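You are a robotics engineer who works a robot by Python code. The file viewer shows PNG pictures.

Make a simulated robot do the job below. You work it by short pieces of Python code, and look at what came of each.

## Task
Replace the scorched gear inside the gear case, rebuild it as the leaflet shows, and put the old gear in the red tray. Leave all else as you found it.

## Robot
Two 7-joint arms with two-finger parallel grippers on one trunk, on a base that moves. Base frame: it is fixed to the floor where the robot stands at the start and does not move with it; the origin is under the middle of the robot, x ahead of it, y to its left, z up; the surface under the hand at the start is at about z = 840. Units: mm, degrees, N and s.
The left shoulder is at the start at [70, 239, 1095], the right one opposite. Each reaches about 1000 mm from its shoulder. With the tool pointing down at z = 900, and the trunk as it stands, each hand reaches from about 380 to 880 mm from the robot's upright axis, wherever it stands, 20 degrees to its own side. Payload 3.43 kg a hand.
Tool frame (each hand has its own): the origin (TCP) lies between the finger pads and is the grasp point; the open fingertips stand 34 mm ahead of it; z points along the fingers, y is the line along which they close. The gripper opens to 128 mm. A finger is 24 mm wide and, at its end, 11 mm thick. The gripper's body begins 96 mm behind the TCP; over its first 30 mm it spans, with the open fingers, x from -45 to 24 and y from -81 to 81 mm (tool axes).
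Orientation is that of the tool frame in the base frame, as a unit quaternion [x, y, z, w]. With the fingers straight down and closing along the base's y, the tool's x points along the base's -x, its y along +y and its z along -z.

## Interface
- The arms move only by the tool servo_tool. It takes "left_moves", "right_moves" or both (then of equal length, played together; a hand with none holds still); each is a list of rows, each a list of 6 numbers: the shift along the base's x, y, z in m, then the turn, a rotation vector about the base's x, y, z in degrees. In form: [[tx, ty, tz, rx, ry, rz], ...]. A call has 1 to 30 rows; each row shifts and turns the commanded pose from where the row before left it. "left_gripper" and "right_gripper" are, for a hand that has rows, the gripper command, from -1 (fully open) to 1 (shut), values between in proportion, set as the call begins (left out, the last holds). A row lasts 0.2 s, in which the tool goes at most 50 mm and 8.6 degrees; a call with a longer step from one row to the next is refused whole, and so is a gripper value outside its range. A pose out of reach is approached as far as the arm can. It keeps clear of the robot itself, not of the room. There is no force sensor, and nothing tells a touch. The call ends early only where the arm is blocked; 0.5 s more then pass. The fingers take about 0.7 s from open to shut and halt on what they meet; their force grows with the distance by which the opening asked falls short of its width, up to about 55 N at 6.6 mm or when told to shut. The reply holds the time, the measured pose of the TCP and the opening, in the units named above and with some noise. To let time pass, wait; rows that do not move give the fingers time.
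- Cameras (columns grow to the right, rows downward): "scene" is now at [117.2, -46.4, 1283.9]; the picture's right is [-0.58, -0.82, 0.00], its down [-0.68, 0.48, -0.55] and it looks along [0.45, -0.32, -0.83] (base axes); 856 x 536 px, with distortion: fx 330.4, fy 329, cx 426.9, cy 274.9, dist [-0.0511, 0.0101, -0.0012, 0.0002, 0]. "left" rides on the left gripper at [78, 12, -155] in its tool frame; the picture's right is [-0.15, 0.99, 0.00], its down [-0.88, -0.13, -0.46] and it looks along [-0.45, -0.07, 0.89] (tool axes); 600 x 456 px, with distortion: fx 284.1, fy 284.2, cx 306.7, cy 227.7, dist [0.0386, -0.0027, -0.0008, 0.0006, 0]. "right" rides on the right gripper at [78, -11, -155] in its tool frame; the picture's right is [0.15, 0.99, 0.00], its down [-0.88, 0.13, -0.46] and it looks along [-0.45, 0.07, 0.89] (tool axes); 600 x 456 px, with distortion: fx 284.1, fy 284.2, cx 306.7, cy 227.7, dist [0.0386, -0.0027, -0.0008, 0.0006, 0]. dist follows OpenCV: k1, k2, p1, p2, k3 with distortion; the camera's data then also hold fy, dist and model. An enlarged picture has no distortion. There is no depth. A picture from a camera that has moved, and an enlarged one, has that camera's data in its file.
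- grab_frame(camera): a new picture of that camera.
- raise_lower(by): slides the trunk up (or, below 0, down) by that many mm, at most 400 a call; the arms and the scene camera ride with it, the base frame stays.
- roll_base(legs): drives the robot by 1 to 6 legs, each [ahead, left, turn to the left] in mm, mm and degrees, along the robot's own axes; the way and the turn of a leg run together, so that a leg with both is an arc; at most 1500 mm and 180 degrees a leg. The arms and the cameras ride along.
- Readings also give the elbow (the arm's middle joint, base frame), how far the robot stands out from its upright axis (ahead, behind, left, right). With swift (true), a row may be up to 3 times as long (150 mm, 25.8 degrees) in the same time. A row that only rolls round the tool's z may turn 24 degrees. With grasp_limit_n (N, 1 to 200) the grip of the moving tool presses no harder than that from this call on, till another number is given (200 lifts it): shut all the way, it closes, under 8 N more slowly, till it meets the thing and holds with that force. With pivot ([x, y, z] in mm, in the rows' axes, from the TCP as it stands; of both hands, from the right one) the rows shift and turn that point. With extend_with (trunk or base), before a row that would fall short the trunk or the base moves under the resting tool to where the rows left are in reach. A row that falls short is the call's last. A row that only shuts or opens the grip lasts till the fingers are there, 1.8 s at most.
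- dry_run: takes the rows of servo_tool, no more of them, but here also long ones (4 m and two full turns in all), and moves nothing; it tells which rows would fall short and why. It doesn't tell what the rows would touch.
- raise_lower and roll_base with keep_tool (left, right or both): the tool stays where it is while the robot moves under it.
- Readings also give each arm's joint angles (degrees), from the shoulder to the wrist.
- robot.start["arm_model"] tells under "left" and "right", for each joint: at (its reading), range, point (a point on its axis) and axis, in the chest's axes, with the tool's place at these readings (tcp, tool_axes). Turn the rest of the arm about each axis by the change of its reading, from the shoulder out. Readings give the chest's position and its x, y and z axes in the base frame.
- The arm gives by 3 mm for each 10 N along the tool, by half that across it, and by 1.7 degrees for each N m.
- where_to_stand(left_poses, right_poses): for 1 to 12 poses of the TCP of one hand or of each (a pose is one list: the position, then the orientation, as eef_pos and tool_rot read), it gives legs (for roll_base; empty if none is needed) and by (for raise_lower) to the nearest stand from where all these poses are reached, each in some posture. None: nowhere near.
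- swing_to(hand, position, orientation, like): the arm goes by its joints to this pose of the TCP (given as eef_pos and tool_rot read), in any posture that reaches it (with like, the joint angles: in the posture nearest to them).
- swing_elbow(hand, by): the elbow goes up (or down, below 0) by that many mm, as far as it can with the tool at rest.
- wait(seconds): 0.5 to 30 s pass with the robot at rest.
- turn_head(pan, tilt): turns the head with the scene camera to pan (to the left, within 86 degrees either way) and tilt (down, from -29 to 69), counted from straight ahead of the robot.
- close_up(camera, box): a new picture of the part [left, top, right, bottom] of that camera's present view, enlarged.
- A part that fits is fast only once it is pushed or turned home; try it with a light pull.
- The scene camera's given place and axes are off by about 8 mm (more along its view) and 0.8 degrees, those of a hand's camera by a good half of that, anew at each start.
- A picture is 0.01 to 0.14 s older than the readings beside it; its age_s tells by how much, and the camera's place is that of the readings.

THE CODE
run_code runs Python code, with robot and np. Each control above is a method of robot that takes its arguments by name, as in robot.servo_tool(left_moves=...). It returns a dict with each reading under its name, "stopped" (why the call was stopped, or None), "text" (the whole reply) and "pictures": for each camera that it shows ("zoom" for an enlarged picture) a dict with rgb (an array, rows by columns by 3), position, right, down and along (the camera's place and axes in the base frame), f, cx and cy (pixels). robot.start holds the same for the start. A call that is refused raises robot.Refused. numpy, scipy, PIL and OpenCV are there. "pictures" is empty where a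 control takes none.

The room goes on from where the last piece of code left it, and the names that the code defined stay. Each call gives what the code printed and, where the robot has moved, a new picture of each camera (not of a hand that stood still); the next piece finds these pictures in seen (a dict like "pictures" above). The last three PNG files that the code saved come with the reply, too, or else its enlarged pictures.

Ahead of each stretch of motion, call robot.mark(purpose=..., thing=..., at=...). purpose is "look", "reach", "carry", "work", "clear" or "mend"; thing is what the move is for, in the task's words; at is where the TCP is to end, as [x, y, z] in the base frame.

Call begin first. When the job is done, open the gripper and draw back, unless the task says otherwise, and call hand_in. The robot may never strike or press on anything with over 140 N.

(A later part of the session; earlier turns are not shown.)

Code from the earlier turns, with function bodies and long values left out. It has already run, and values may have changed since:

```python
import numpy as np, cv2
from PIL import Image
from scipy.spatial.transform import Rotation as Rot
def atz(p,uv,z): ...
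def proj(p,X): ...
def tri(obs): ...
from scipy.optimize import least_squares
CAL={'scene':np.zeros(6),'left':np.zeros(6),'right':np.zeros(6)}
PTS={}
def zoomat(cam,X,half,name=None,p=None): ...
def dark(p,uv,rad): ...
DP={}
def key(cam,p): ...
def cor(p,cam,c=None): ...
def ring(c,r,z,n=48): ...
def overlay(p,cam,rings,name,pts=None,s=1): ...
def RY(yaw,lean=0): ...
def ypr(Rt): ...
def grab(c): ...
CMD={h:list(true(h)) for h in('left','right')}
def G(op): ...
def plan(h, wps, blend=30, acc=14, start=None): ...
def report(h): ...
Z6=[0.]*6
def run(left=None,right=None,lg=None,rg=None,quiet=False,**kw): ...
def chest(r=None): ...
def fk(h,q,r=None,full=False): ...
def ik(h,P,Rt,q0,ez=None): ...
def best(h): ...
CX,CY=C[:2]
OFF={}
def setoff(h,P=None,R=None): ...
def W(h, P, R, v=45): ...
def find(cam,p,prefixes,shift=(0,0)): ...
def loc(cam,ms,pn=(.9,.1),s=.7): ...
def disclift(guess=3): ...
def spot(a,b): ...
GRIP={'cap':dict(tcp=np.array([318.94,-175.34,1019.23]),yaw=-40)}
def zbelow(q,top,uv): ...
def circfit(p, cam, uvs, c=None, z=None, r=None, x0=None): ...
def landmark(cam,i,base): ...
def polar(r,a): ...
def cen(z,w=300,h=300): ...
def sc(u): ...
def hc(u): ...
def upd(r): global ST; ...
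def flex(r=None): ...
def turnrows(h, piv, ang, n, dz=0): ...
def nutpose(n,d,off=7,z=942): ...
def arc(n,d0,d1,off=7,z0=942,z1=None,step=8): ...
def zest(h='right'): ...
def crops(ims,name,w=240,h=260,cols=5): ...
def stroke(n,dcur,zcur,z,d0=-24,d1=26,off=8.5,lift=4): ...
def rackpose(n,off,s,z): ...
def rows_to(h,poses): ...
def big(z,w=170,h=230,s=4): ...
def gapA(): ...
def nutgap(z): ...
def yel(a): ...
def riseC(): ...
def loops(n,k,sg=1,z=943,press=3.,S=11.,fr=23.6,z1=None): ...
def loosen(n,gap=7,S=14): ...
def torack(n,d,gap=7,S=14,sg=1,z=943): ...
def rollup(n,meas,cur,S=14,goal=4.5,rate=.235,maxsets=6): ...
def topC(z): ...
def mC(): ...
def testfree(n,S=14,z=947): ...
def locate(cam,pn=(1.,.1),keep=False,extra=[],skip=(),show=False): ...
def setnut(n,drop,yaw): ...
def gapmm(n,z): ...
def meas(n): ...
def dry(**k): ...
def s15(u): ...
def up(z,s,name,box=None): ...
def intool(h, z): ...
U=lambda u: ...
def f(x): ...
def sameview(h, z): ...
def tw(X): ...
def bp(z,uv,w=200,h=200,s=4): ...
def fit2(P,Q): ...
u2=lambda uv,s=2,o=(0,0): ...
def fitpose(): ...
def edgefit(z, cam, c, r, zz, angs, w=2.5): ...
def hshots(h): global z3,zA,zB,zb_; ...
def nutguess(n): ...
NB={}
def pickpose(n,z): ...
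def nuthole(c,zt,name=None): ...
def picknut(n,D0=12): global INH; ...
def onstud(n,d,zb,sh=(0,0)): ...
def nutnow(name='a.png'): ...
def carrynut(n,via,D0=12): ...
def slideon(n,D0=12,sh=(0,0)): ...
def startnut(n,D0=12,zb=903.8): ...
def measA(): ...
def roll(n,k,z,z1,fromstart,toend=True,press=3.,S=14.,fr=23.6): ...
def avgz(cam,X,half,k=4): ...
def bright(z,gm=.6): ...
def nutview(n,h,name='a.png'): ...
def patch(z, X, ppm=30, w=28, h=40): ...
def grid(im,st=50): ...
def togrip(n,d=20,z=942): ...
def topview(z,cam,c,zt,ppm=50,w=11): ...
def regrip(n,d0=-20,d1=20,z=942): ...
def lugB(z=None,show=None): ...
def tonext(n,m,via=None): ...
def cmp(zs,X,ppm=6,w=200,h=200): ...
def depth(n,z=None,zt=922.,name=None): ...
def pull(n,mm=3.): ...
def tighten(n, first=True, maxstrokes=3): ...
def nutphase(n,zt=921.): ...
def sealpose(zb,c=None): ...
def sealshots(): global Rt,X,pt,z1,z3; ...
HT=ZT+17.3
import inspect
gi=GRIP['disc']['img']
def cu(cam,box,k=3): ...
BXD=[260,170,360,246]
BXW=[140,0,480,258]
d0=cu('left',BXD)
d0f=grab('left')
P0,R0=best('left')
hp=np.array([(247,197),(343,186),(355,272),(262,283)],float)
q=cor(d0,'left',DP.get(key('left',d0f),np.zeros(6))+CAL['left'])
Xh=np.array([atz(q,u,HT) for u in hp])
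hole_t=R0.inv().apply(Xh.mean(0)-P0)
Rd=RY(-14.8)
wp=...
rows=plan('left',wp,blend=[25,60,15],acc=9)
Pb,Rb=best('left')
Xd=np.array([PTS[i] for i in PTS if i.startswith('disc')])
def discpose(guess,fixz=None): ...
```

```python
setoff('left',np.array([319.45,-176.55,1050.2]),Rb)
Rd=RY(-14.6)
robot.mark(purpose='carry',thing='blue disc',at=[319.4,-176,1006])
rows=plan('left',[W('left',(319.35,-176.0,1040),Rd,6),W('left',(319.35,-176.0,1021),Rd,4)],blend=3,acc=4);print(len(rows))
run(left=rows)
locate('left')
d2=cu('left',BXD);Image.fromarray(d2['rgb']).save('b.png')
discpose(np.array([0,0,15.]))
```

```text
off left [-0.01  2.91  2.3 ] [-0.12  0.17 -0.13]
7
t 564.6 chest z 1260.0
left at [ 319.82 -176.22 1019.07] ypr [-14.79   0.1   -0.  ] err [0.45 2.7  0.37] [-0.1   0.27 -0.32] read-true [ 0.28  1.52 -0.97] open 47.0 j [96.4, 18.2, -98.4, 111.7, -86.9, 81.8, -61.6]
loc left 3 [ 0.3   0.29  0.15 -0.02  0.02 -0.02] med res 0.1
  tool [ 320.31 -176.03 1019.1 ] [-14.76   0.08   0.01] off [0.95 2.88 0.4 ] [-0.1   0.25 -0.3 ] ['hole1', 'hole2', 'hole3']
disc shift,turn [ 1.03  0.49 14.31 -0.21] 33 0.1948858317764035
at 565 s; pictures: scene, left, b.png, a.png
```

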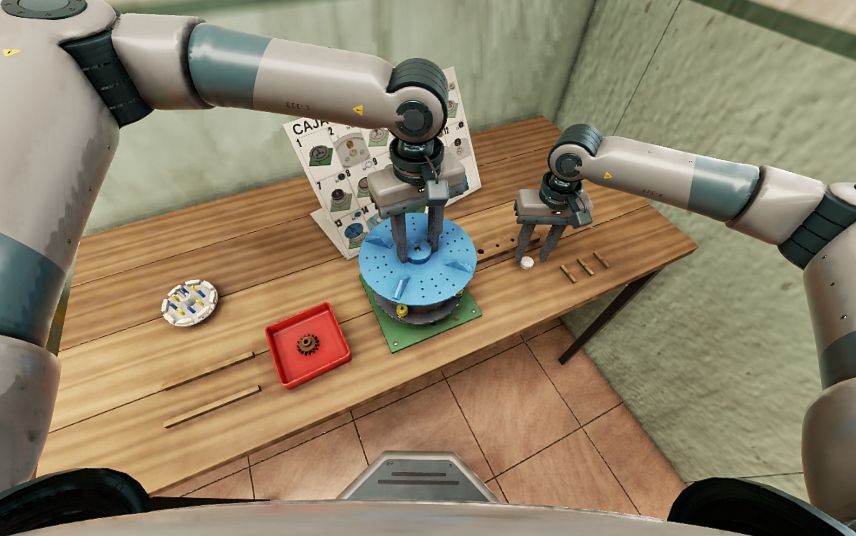

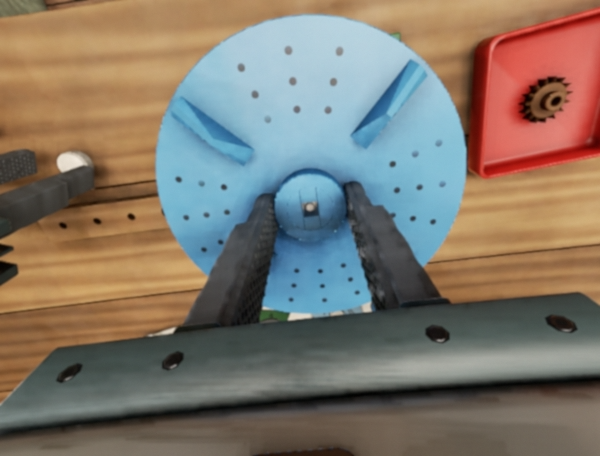

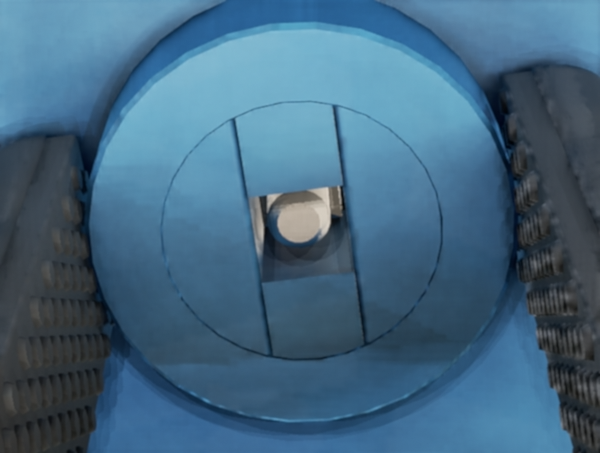

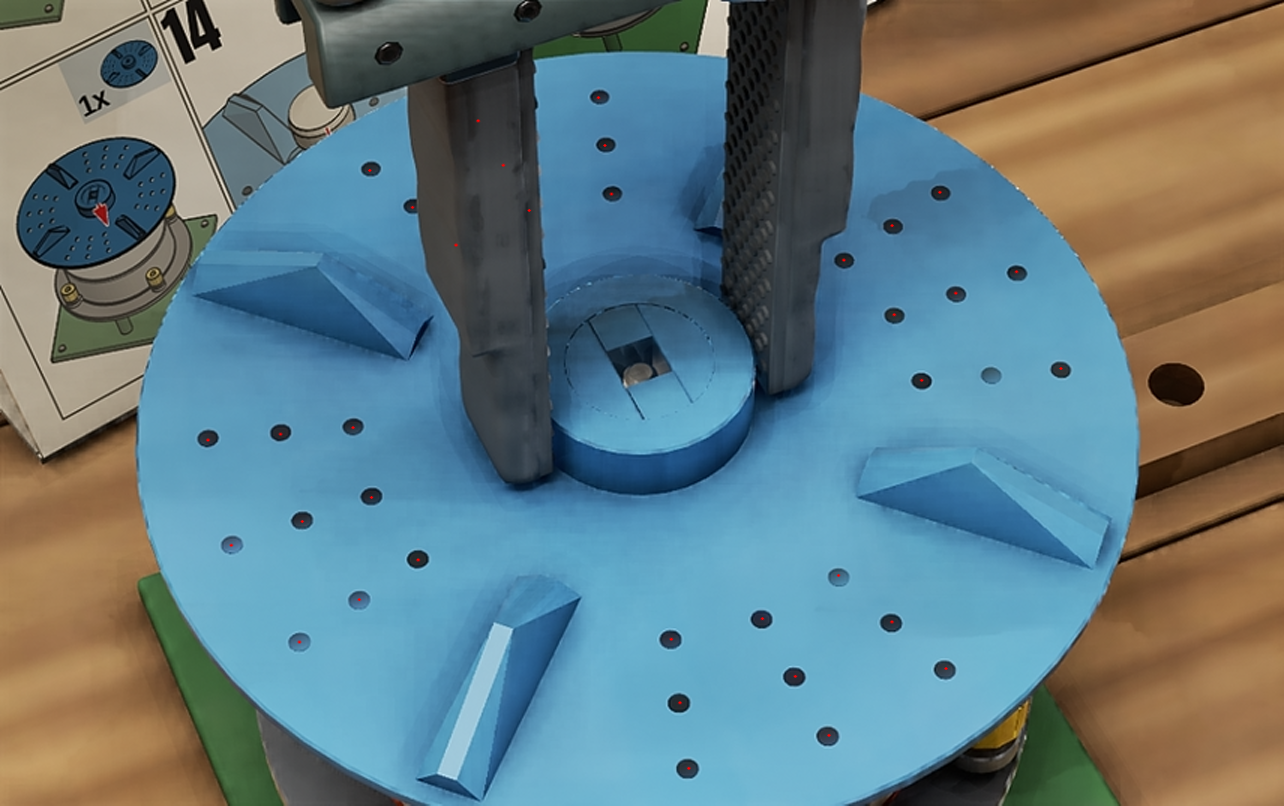

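```python
setoff('left',np.array([320.25,-175.75,1019.5]),best('left')[1])
rows=plan('left',[W('left',(319.5,-175.85,1011),Rd,4),W('left',(319.4,-175.85,1003.5),Rd,2.5)],blend=2,acc=3);print(len(rows))
robot.mark(purpose='work',thing='blue disc',at=[319.4,-175.9,1005.5])
run(left=rows)
locate('left')
d3=cu('left',BXD);Image.fromarray(d3['rgb']).save('b.png')
discpose(np.array([0,0,0.]))
```

```text
off left [0.89 3.16 0.8 ] [-0.1   0.25 -0.3 ]
6
t 565.9 chest z 1260.1
left at [ 318.24 -174.81 1005.15] ypr [-14.17   0.03   0.03] err [-0.27  4.21  2.46] [-0.07  0.27  0.13] read-true [ 0.76 -0.99 -0.25] open 47.0 j [95.2, 18.0, -99.2, 111.7, -88.4, 81.1, -60.6]
loc left 4 [ 0.56  0.47 -0.44 -0.03 -0.02 -0.03] med res 0.32
  tool [ 318.71 -174.45 1005.81] [-14.15   0.    -0.01] off [0.2  4.56 3.11] [-0.11  0.25  0.16] ['hole0', 'hole1', 'hole2', 'hole3']
disc shift,turn [-0.11  0.94  0.48  0.28] 34 0.2663462250131232
at 566 s; pictures: scene, left, b.png, a.png
```

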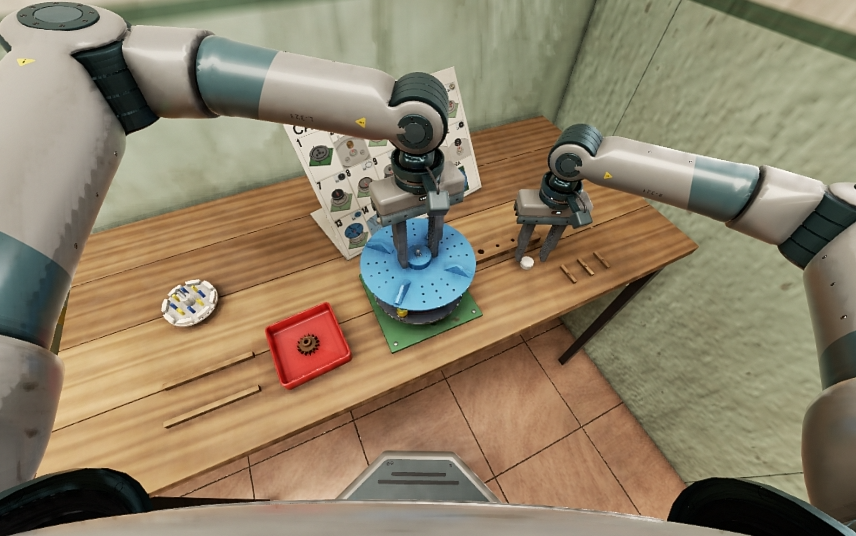

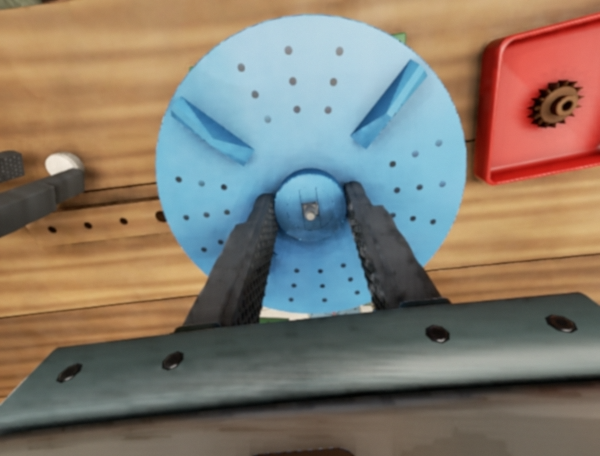

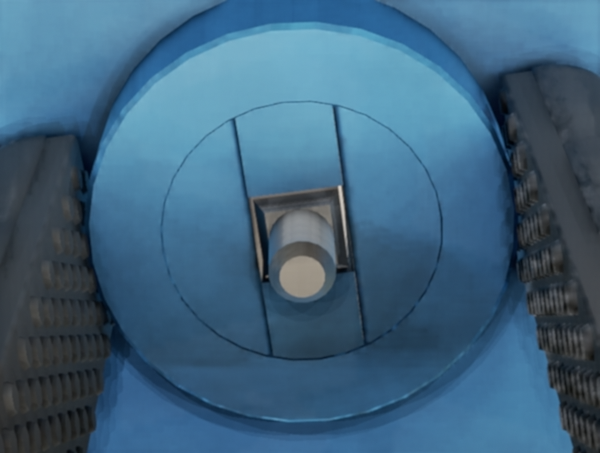

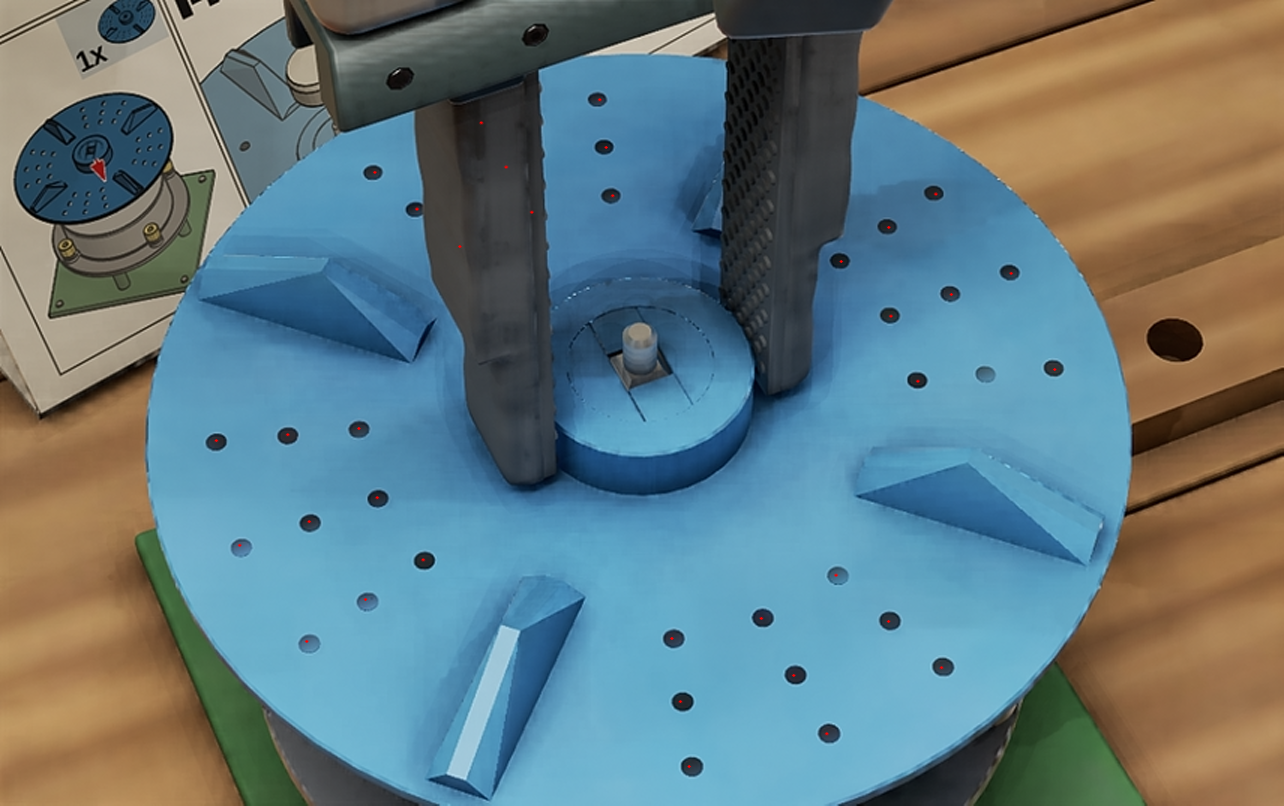

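```python
from scipy.ndimage import map_coordinates
def warp_to(src,dst):
    # same camera mount: map by intrinsics only (zooms have their own axes)
    Hh,Ww=dst['rgb'].shape[:2];yy,xx=np.mgrid[:Hh,:Ww]
    u=(xx-dst['cx'])/dst['f']*src['f']+src['cx'];v=(yy-dst['cy'])/dst['f']*src['f']+src['cy']
    return cv2.remap(src['rgb'],u.astype(np.float32),v.astype(np.float32),cv2.INTER_CUBIC)
a=warp_to(gi,d3);Image.fromarray(np.hstack([a,d3['rgb']])).save('a.png')
Pr,Rr=locate('right',show=True)
z=zoomat('right',np.r_[NB['cap'][:2],853.8],45)
overlay(z,'right',[ring(np.r_[NB['cap'][:2],0],15,853.8)],'b.png',s=1.5)
```

```text
[('boltB', [2.3, 0.4]), ('boltC', [2.1, 1.0]), ('hole0', [1.0, 0.8]), ('hole2', [1.1, 0.7]), ('hole3', [1.1, 0.6])]
loc right 5 [-0.92 -0.66  0.71 -0.03 -0.06 -0.11] med res 0.31
  tool [ 227.06 -421.13  900.51] [-40.02  -0.04  -0.06] off [-0.18 -0.02 -2.09] [ 0.01  0.26 -0.07] ['boltB', 'boltC', 'hole0', 'hole2', 'hole3']
at 566 s; pictures: a.png, b.png
```

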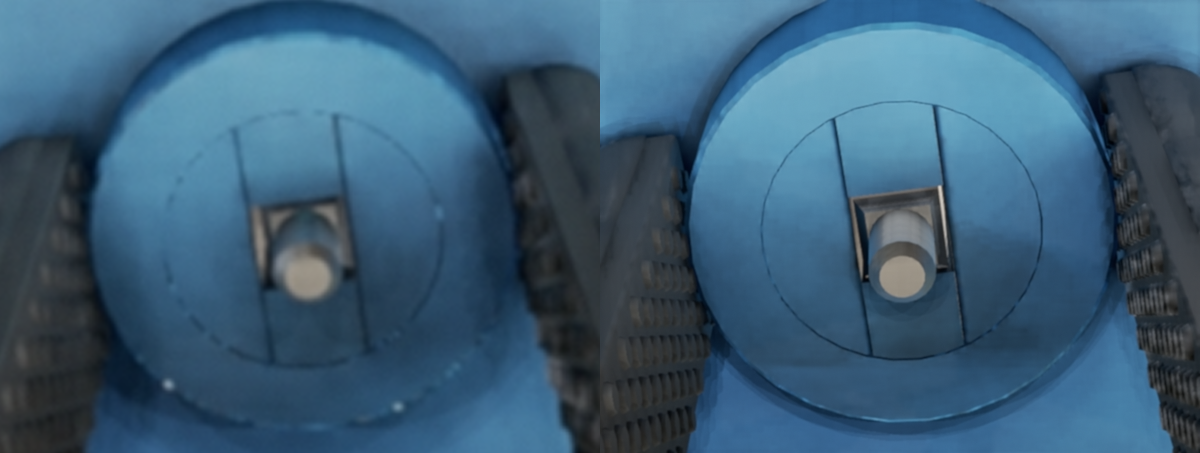

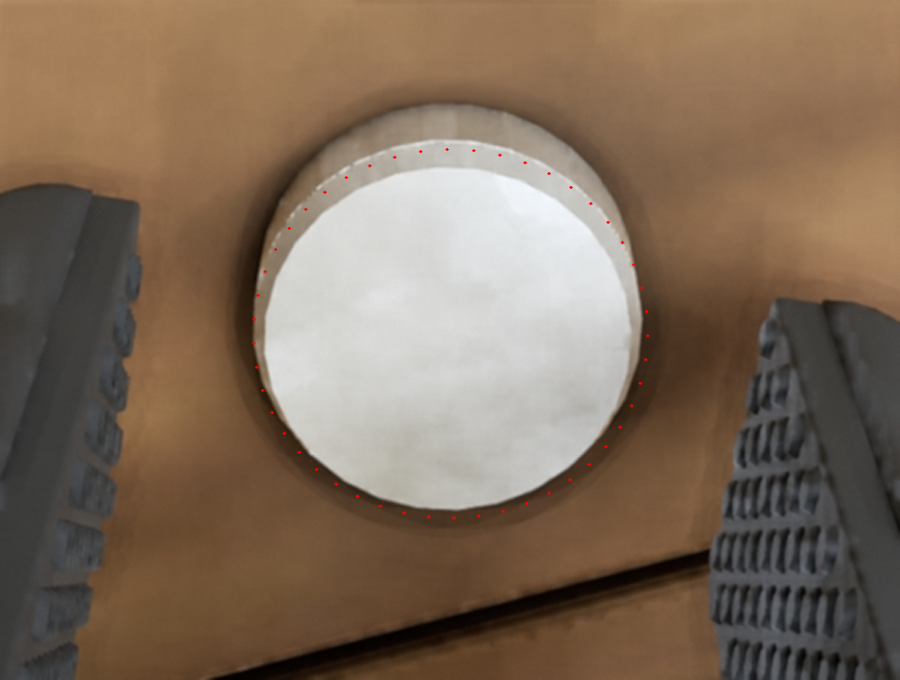

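```python
pk=u2([(264,340),(300,228),(450,167),(590,226),(630,330),(580,458),(450,510),(320,462)],1.5)
cc,_,rr=circfit(z,'right',pk,z=853.8)
capc=cc
setoff('right',Pr,Rr)
OFF['right']=(OFF['right'][0]*[1,1,0]+[0,0,-1.6],OFF['right'][1])
robot.mark(purpose='clear',thing='blue disc',at=[520,110,1080])
run(left=[[0.0002,-0.0005,0.001,0,0,0],[0,-0.0003,0.001,0,0,0],Z6],lg=66,quiet=True)
Rd=RY(-14.6)
L=plan('left',[W('left',(319.4,-175.8,1062),Rd,30),W('left',(400,-40,1090),Rd,45),W('left',(480,140,1080),RY(0),45)],blend=[25,60],acc=12)
Rr_=plan('right',[W('right',(capc[0],capc[1],877.0),RY(-40),6)],acc=3)
print(len(L),len(Rr_))
Rr_=[Z6]*(len(L)-len(Rr_))+Rr_
if dry(left=L,right=Rr_):
    run(left=L,right=Rr_)
    Pr,Rr=locate('right')
    z=zoomat('right',np.r_[capc,853.8],50)
    overlay(z,'right',[ring(np.r_[capc,0],rr,853.8)],'b.png',s=1.5)
    discpose(np.array([0,0,0.]))
```

```text
c [ 227.95 -420.65] z 853.80 r 14.06 res 0.25
off right [-0.18 -0.02 -2.09] [ 0.01  0.26 -0.07]
13 6
every row is in reach
t 570.4 chest z 1260.5
left at [ 478.64  139.88 1080.98] ypr [ 0.01 -0.27 -0.03] err [-0.47  3.05  1.78] [-0.12 -0.03 -0.29] read-true [ 0.76  1.12 -1.58] open 66.1 j [104.7, 70.9, -96.4, 134.0, -81.8, 92.1, -76.6]
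right at [ 228.86 -420.37  878.58] ypr [-40.19  -0.07  -0.03] err [ 0.73  0.26 -0.02] [-0.06  0.23 -0.26] read-true [-0.06  0.07 -0.88] open 43.5 j [73.6, 43.0, -88.6, 101.1, -104.0, 82.6, -121.4]
loc right 4 [ 1.33 -0.    0.48  0.01 -0.06 -0.11] med res 0.38
  tool [ 229.63 -419.49  878.15] [-40.12  -0.07  -0.13] off [ 1.51  1.14 -0.45] [-0.14  0.29 -0.18] ['boltC', 'hole0', 'hole2', 'hole3']
disc shift,turn [-0.14  0.79  0.39  0.32] 35 0.14260445612521266
at 570 s; pictures: scene, right, left, b.png, a.png
```

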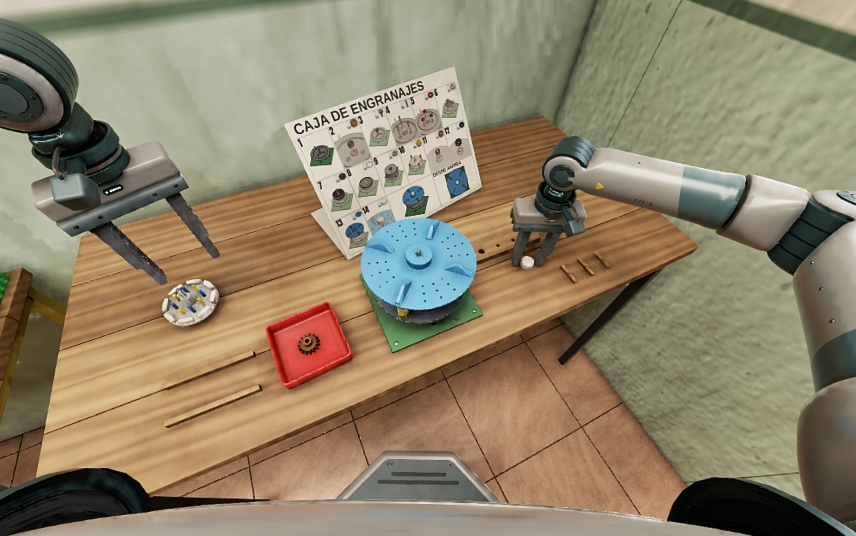

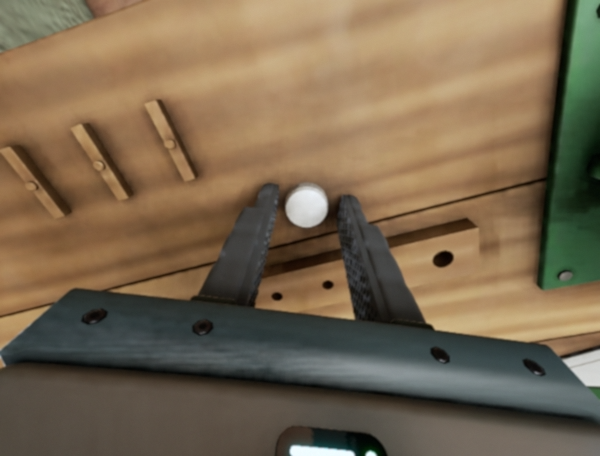

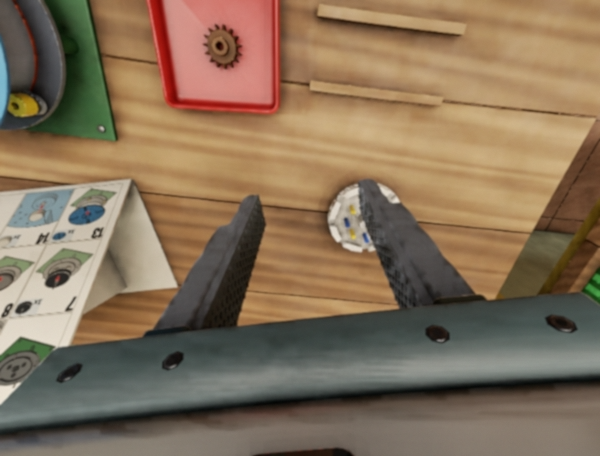

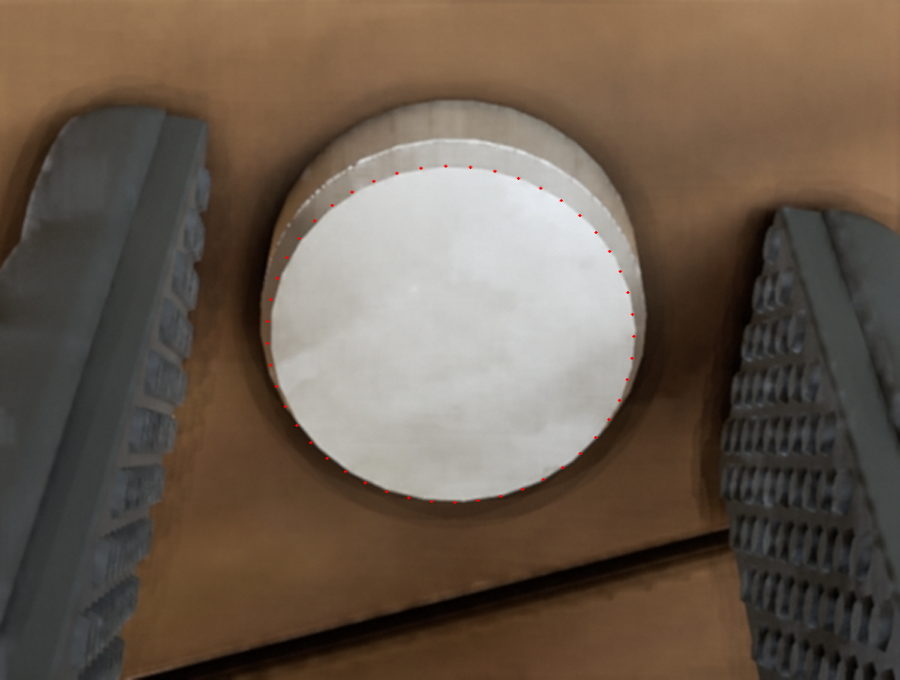

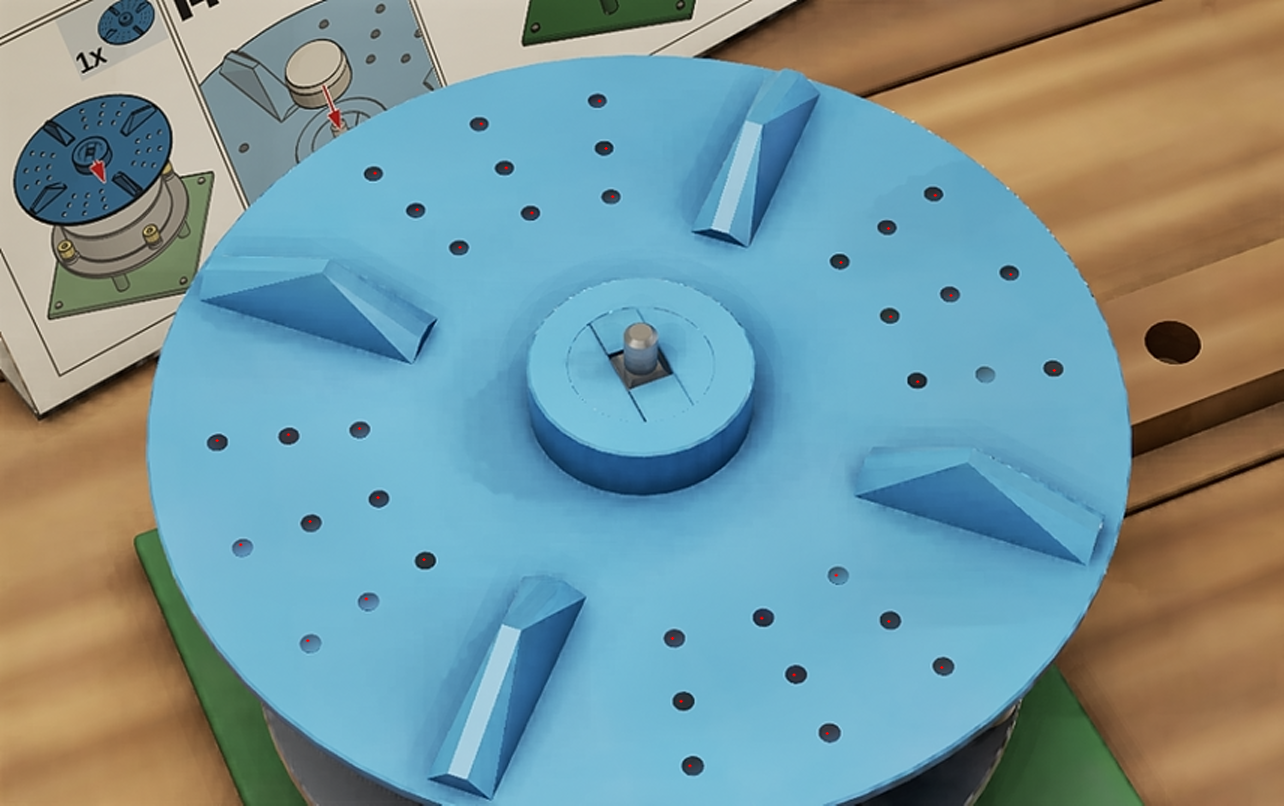

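```python
robot.mark(purpose='reach',thing='white cap',at=[228,-420.6,877.6])
run(right=[[-0.0011,-0.0009,-0.0004,0,0,0],[-0.0003,-0.0003,-0.0002,0,0,0]],rg=36,quiet=True)
run(right=[Z6],rg=0,grasp_limit_n=200)
Pr,Rr=locate('right')
BXC=[258,168,358,244]
c0=cu('right',BXC);c0f=grab('right')
overlay(c0,'right',[ring(np.r_[capc,0],rr,853.8)],'b.png',s=2)
```

```text
t 571.5 chest z 1260.5
right at [ 228.29 -421.78  876.57] ypr [-40.22   0.11   0.56] err [ 1.56  0.05 -1.43] [ 0.51 -0.01 -0.29] read-true [-0.39  0.08  0.63] open 27.4 j [73.4, 43.4, -88.4, 100.9, -103.7, 82.2, -122.0]
loc right 2 [ 1.02 -0.2   0.68  0.02 -0.03 -0.05] med res 0.72
  tool [ 228.85 -421.02  875.85] [-40.19   0.13   0.51] off [ 2.12  0.81 -2.15] [ 0.48  0.03 -0.26] ['boltC', 'hole0']
at 572 s; pictures: scene, right, b.png
```

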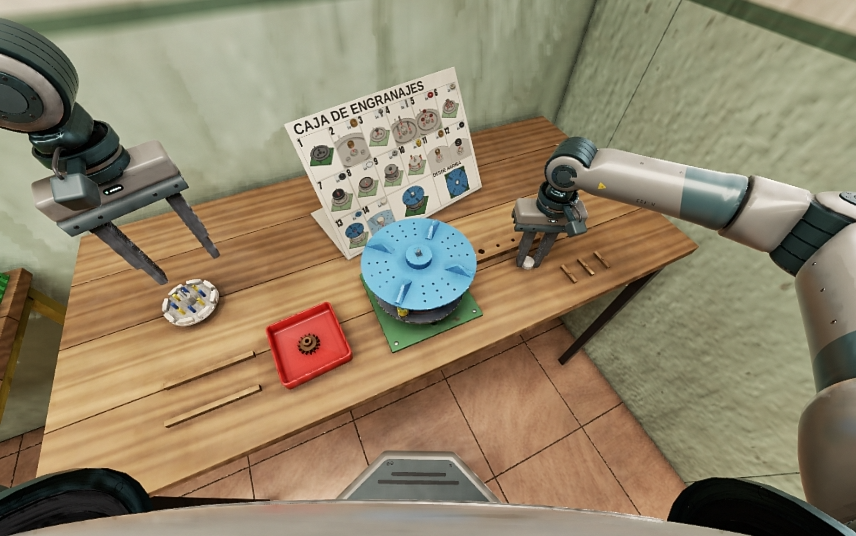

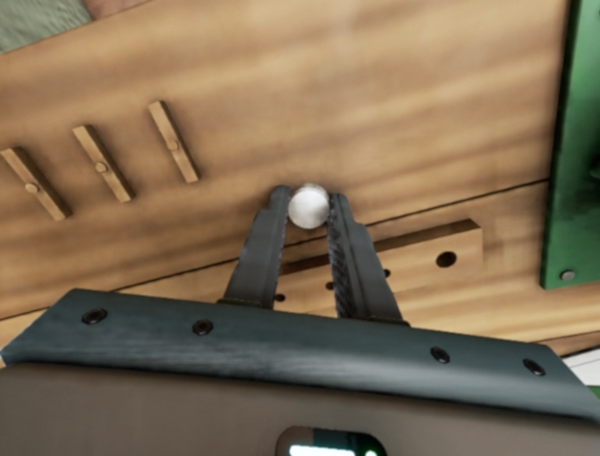

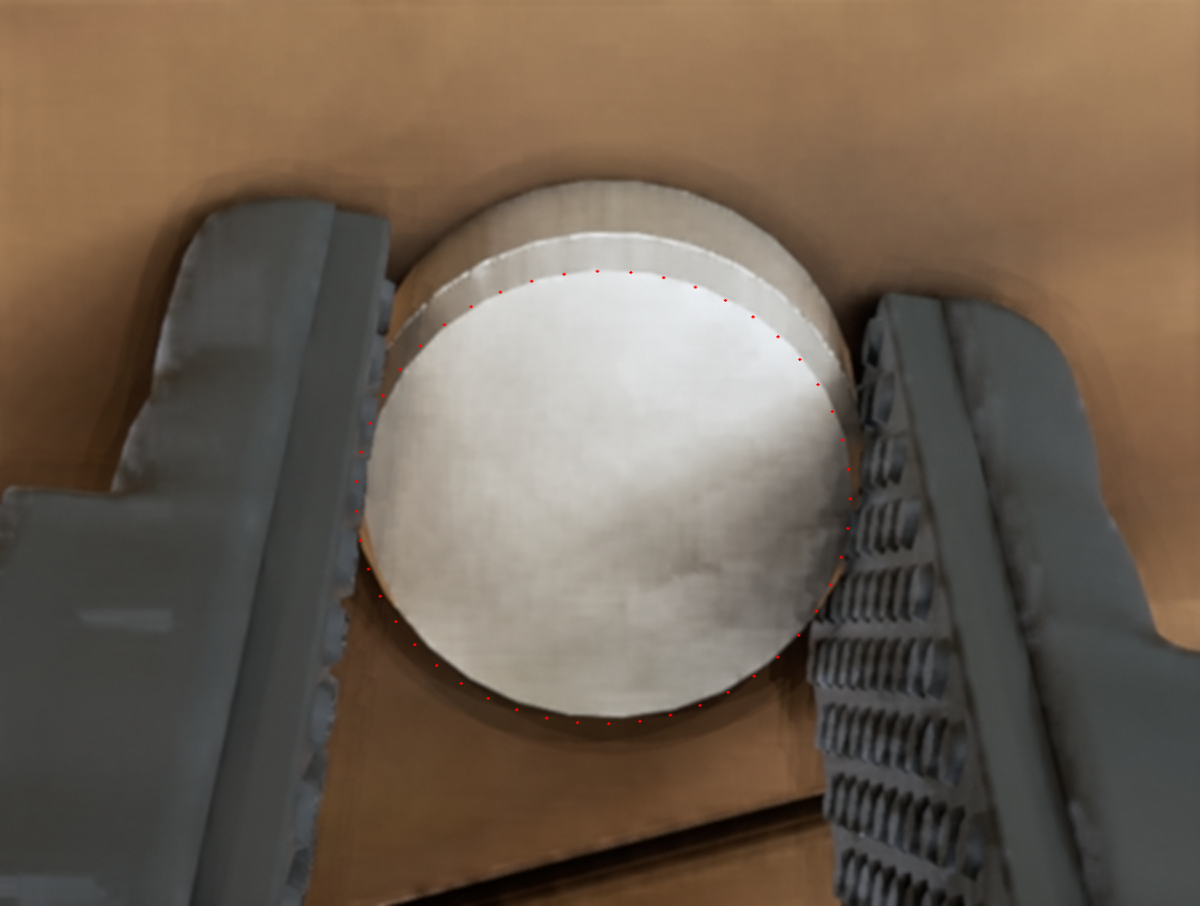

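```python
pk=u2([(367,500),(400,375),(480,305),(612,270),(740,308),(820,388),(851,495),(815,612),(720,690),(610,718),(490,695),(400,615)],2)
cc,_,rr=circfit(c0,'right',pk,z=853.8)
cap_t=Rr.inv().apply(np.r_[cc,853.8]-Pr);print('cap top in tool',cap_t)
capR=Rr.inv()  # cap's axes in the tool
setoff('right',Pr+[-.5,0,.6],Rr)
Rc=Rr
wp=[W('right',(229,-419,915),Rc,25),W('right',(262,-330,1075),Rc,44),W('right',(312,-195,1108),Rc,40),W('right',(319.6,-175.8,1092),Rc,14)]
rows=plan('right',wp,blend=[25,60,14],acc=11);print(len(rows))
if dry(right=rows):
    robot.mark(purpose='carry',thing='white cap',at=[319.5,-175.7,1020])
    run(right=rows)
    c1=cu('right',BXC);Image.fromarray(c1['rgb']).save('b.png')
```

```text
c [ 227.95 -420.39] z 853.80 r 13.86 res 0.23
cap top in tool [ 1.05 -0.3  22.05]
off right [ 1.62  0.81 -1.55] [ 0.48  0.03 -0.26]
14
every row is in reach
t 574.7 chest z 1260.9
right at [ 320.04 -174.44 1092.64] ypr [-39.99  -0.01   0.11] err [ 2.07  2.17 -0.91] [ 0.09  0.18 -0.06] read-true [-0.84 -1.46 -0.04] open 27.4 j [91.6, 16.6, -80.9, 109.7, -85.5, 98.2, -86.7]
at 575 s; pictures: scene, right, b.png
```

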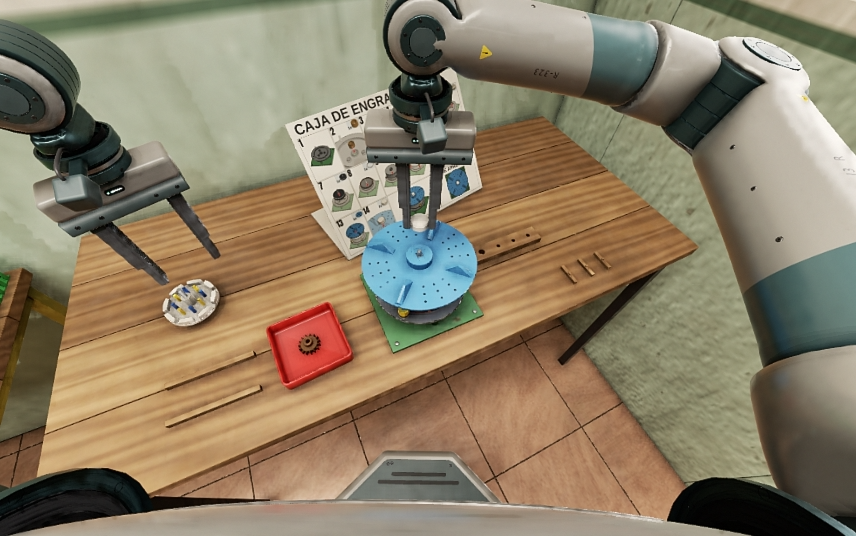

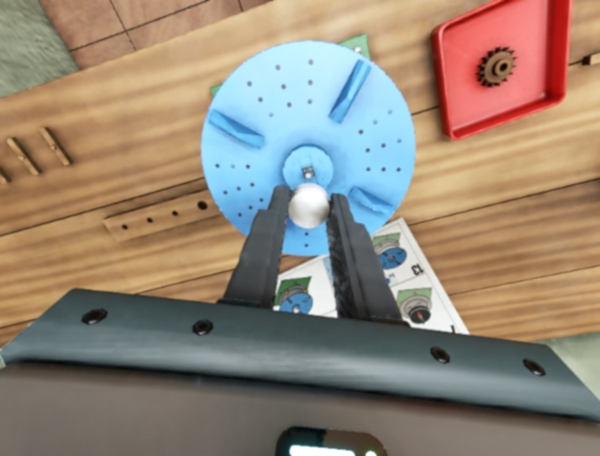

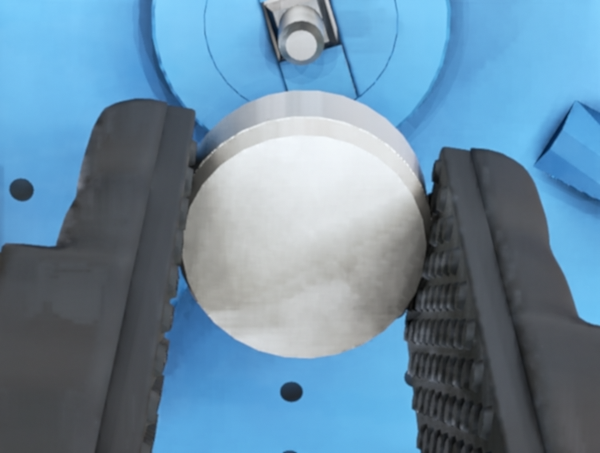

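```python
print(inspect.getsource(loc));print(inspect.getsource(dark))
locate('scene')
ds=discpose(np.array([0,0,0.]))
c_=np.r_[CX,CY,0]
Xn=Rot.from_euler('z',ds[3],degrees=True).apply(Xd-c_)+c_+ds[:3]
for k,x in enumerate(Xn): PTS['nd%d'%k]=x
Pr,Rr=locate('right',show=True)
zt=zoomat('right',np.r_[CX,CY,990],25);up(zt,2,'a.png')
zs=zoomat('scene',np.r_[CX,CY,990],25);up(zs,1.5,'b.png');print(zs['rgb'].shape)
```

```text
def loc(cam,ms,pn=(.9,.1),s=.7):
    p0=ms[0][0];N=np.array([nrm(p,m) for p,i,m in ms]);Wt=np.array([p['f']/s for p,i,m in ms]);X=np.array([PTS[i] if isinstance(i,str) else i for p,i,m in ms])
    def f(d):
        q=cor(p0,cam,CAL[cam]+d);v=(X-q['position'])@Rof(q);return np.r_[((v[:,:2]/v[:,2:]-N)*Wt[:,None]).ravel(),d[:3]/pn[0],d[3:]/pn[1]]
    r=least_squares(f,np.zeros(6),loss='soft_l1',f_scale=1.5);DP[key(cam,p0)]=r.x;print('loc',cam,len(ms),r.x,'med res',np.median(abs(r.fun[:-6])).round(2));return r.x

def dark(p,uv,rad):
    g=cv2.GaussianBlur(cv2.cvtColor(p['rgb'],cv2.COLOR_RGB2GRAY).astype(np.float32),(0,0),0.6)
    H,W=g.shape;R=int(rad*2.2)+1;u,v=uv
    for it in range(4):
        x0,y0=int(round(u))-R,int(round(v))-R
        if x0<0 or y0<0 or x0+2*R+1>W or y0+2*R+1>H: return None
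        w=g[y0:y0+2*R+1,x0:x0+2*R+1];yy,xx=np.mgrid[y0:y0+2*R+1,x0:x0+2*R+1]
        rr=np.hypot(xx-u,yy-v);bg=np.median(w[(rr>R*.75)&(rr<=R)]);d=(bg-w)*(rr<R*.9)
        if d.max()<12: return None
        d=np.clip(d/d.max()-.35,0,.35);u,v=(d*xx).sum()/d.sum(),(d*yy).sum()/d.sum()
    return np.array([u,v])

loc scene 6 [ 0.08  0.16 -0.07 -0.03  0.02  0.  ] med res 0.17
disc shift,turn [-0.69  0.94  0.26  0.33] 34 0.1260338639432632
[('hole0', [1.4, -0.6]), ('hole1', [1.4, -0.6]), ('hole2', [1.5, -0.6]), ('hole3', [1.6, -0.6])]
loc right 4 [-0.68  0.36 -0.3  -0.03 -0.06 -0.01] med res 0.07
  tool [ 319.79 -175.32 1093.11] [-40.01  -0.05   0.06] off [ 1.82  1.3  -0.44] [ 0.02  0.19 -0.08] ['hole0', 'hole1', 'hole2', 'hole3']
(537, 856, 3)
at 575 s; pictures: a.png, b.png
```

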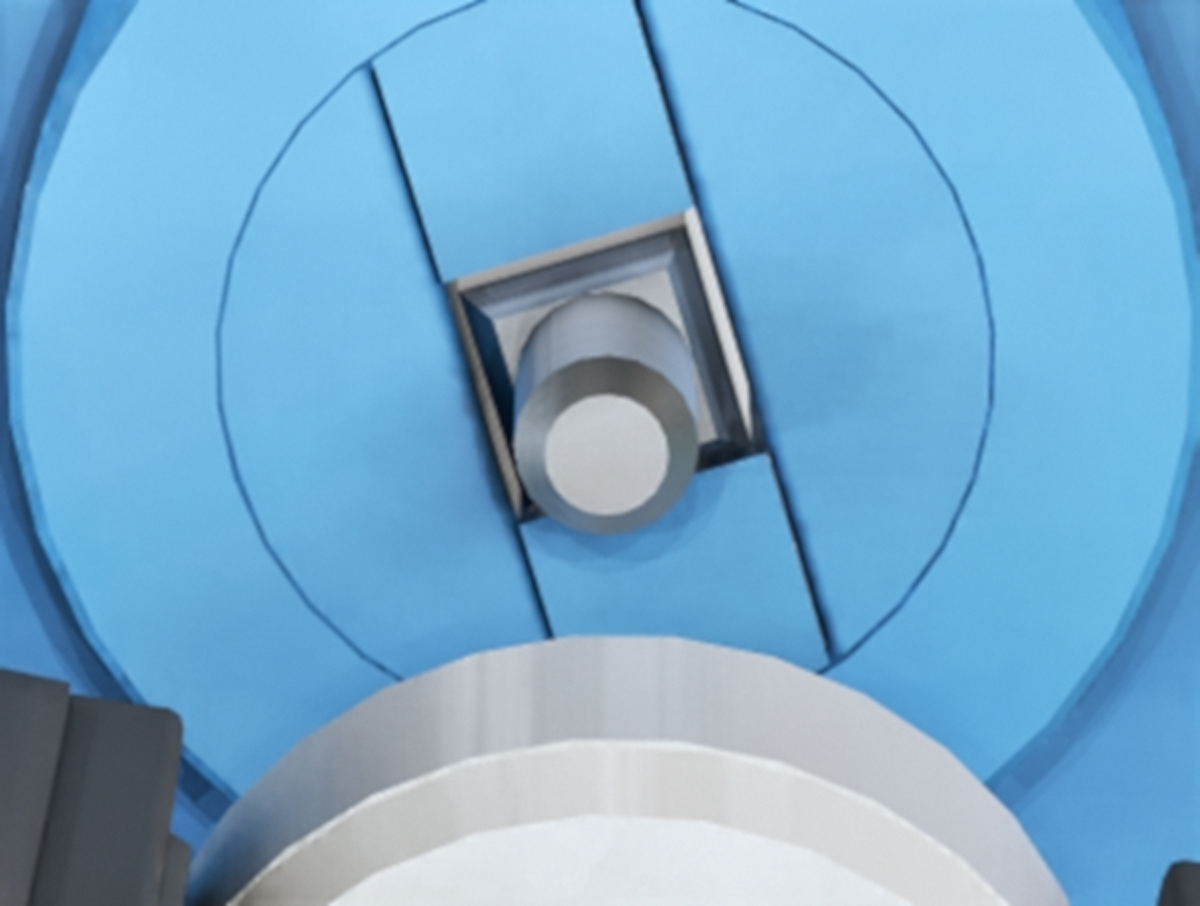

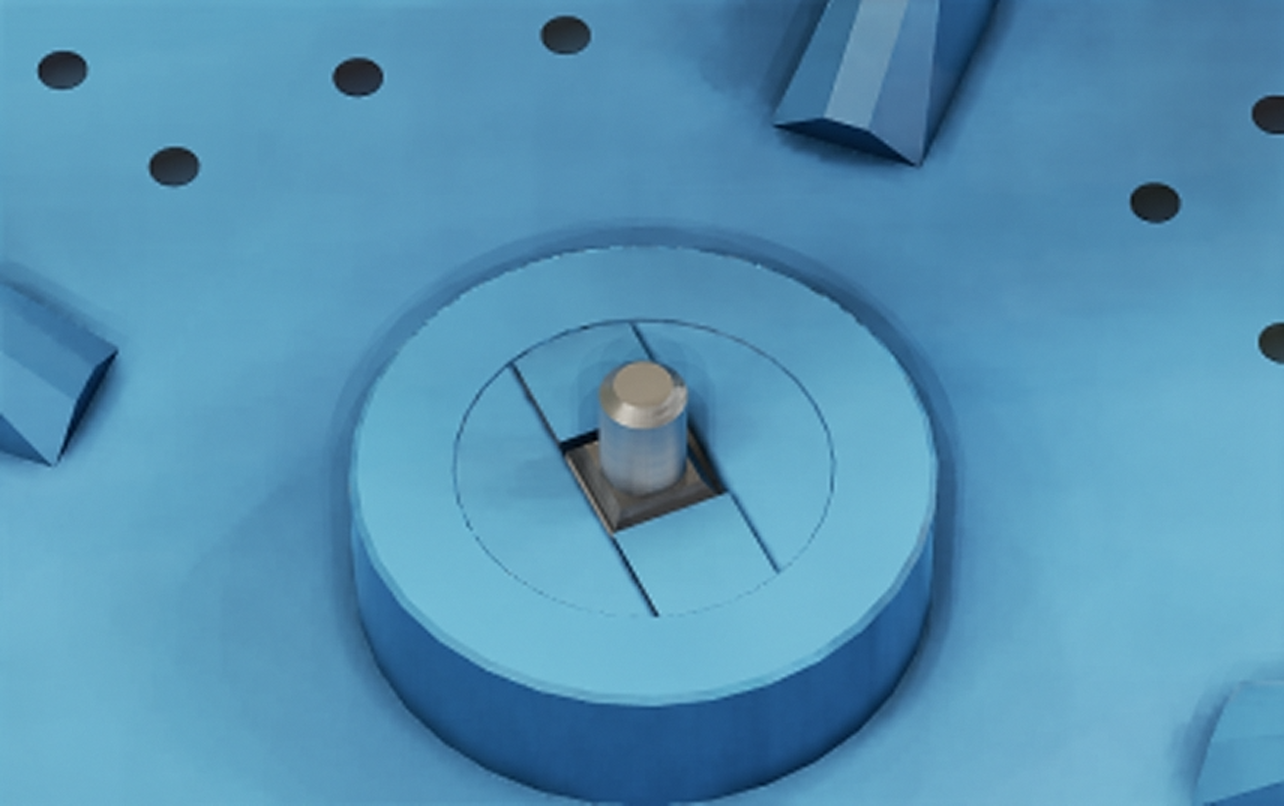

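```python
def locd(cam='right'):
    base=grab(cam);DP.pop(key(cam,base),None)
    z=avgz(cam,np.r_[CX,CY,969],150,3);z['rgb']=z['rgb'].astype(np.uint8)
    ms=find(cam,z,[('nd',2.2)])
    q=cor(z,cam);e=np.array([m-proj(q,PTS[i])[0] for _,i,m in ms]);ms=[m for m,x in zip(ms,e) if np.linalg.norm(x-np.median(e,0))<1.5]
    loc(cam,ms,pn=(1.2,.12),s=.5)
    p,Rt=best(cam);cp=p+Rt.apply(cap_t);print('tool',p,ypr(Rt),'off',p-CMD[cam][0],'cap top',cp,'cap tilt',(Rt*capR).as_rotvec(degrees=True));return p,Rt,cp
ut=u2([(606,455)],2)[0];us=u2([(643,383)],1.5)[0]
print('block-located',tri([(cor(zt,'right'),ut),(cor(zs,'scene'),us)]),atz(cor(zt,'right'),ut,993.5))
Pr,Rr,cp=locd()
tipX,e=tri([(cor(zt,'right'),ut),(cor(zs,'scene'),us)]);print('disc-located',tipX,e,atz(cor(zt,'right'),ut,993.5),atz(cor(zs,'scene'),us,993.5))
pk=u2([(217,350),(260,190),(372,64),(475,3),(735,3),(900,115),(993,340),(945,540),(835,662),(395,675),(265,540)],2)
hc,_,hr=circfit(zt,'right',pk,z=983.3)
pk=u2([(454,468),(512,364),(635,320),(760,352),(834,465),(780,572),(657,616),(520,585)],1.5)
circfit(zs,'scene',pk,z=983.3)
```

```text
block-located (array([ 318.52, -174.91,  993.85]), [np.float64(0.028242662492257885), np.float64(0.028242662492355703)]) [ 318.63 -174.95  993.5 ]
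loc right 29 [-0.58  0.89 -0.98 -0.03 -0.06  0.12] med res 0.1
tool [ 320.   -175.32 1093.96] [-40.13  -0.04   0.12] off [2.02 1.3  0.41] cap top [ 319.04 -174.85 1071.91] cap tilt [-0.41  0.12  0.06]
disc-located [ 319.09 -175.18  993.14] [np.float64(0.18317822849441945), np.float64(0.1831782284944626)] [ 319.12 -174.99  993.5 ] [ 318.72 -175.11  993.5 ]
c [ 318.82 -174.8 ] z 983.30 r 15.41 res 0.15
c [ 318.33 -174.88] z 983.30 r 15.46 res 0.24
at 575 s; pictures: 3164_zoom.png, 3165_zoom.png, 3166_zoom.png
```

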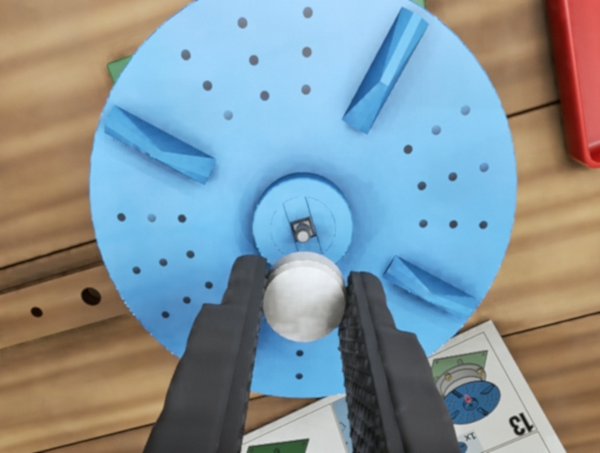

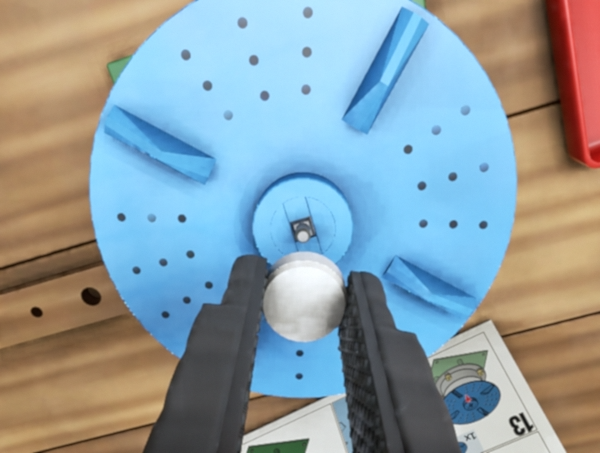

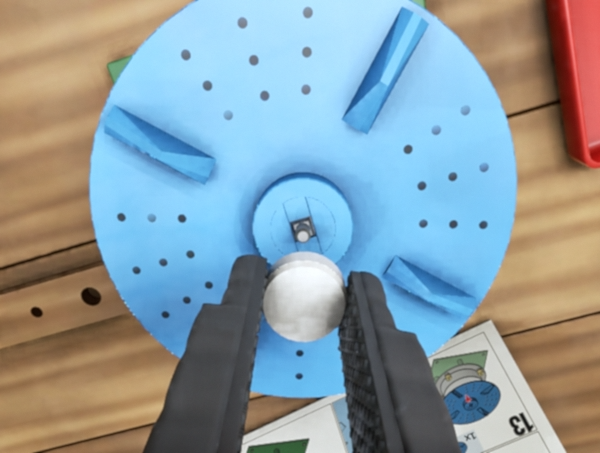

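```python
tipX=np.array([318.95,-175.0,993.5])
setoff('right',Pr,Rr)
Rc=Rot.from_rotvec([.2,-.08,0],degrees=True)*Rr
def capw(zb,v,dx=0,dy=0): return W('right',np.r_[tipX[0]+dx,tipX[1]+dy,zb+12.5]-Rc.apply(cap_t),Rc,v)
rows=plan('right',[capw(1010,20),capw(997.5,6)],blend=4,acc=6);print(len(rows))
run(right=rows)
Pr,Rr,cp=locd()
c2=cu('right',BXC)
overlay(c2,'right',[ring(np.r_[cp[:2],0],13.86,cp[2]),ring(np.r_[318.82,-174.8,0],15.41,983.3)],'a.png',s=2)
zs=zoomat('scene',np.r_[CX,CY,995],25)
overlay(zs,'scene',[ring(np.r_[cp[:2],0],13.86,cp[2]),ring(np.r_[318.82,-174.8,0],15.41,983.3)],'b.png',s=1.5)
```

```text
off right [2.02 1.3  0.41] [ 0.07  0.15 -0.19]
7
t 576.6 chest z 1260.9
right at [ 320.12 -175.96 1030.83] ypr [-40.05  -0.05   0.31] err [ 2.27  0.88 -0.81] [ 0.02  0.1  -0.12] read-true [-0.42 -0.14 -0.73] open 27.4 j [86.5, 17.0, -84.6, 110.6, -92.0, 94.9, -86.9]
loc right 25 [-0.01 -0.08 -0.87 -0.05 -0.06  0.05] med res 0.16
tool [ 319.74 -175.95 1031.64] [-40.12  -0.1    0.29] off [ 1.89  0.89 -0.  ] cap top [ 318.85 -175.44 1009.59] cap tilt [-0.31 -0.04  0.07]
at 577 s; pictures: scene, right, a.png, b.png
```

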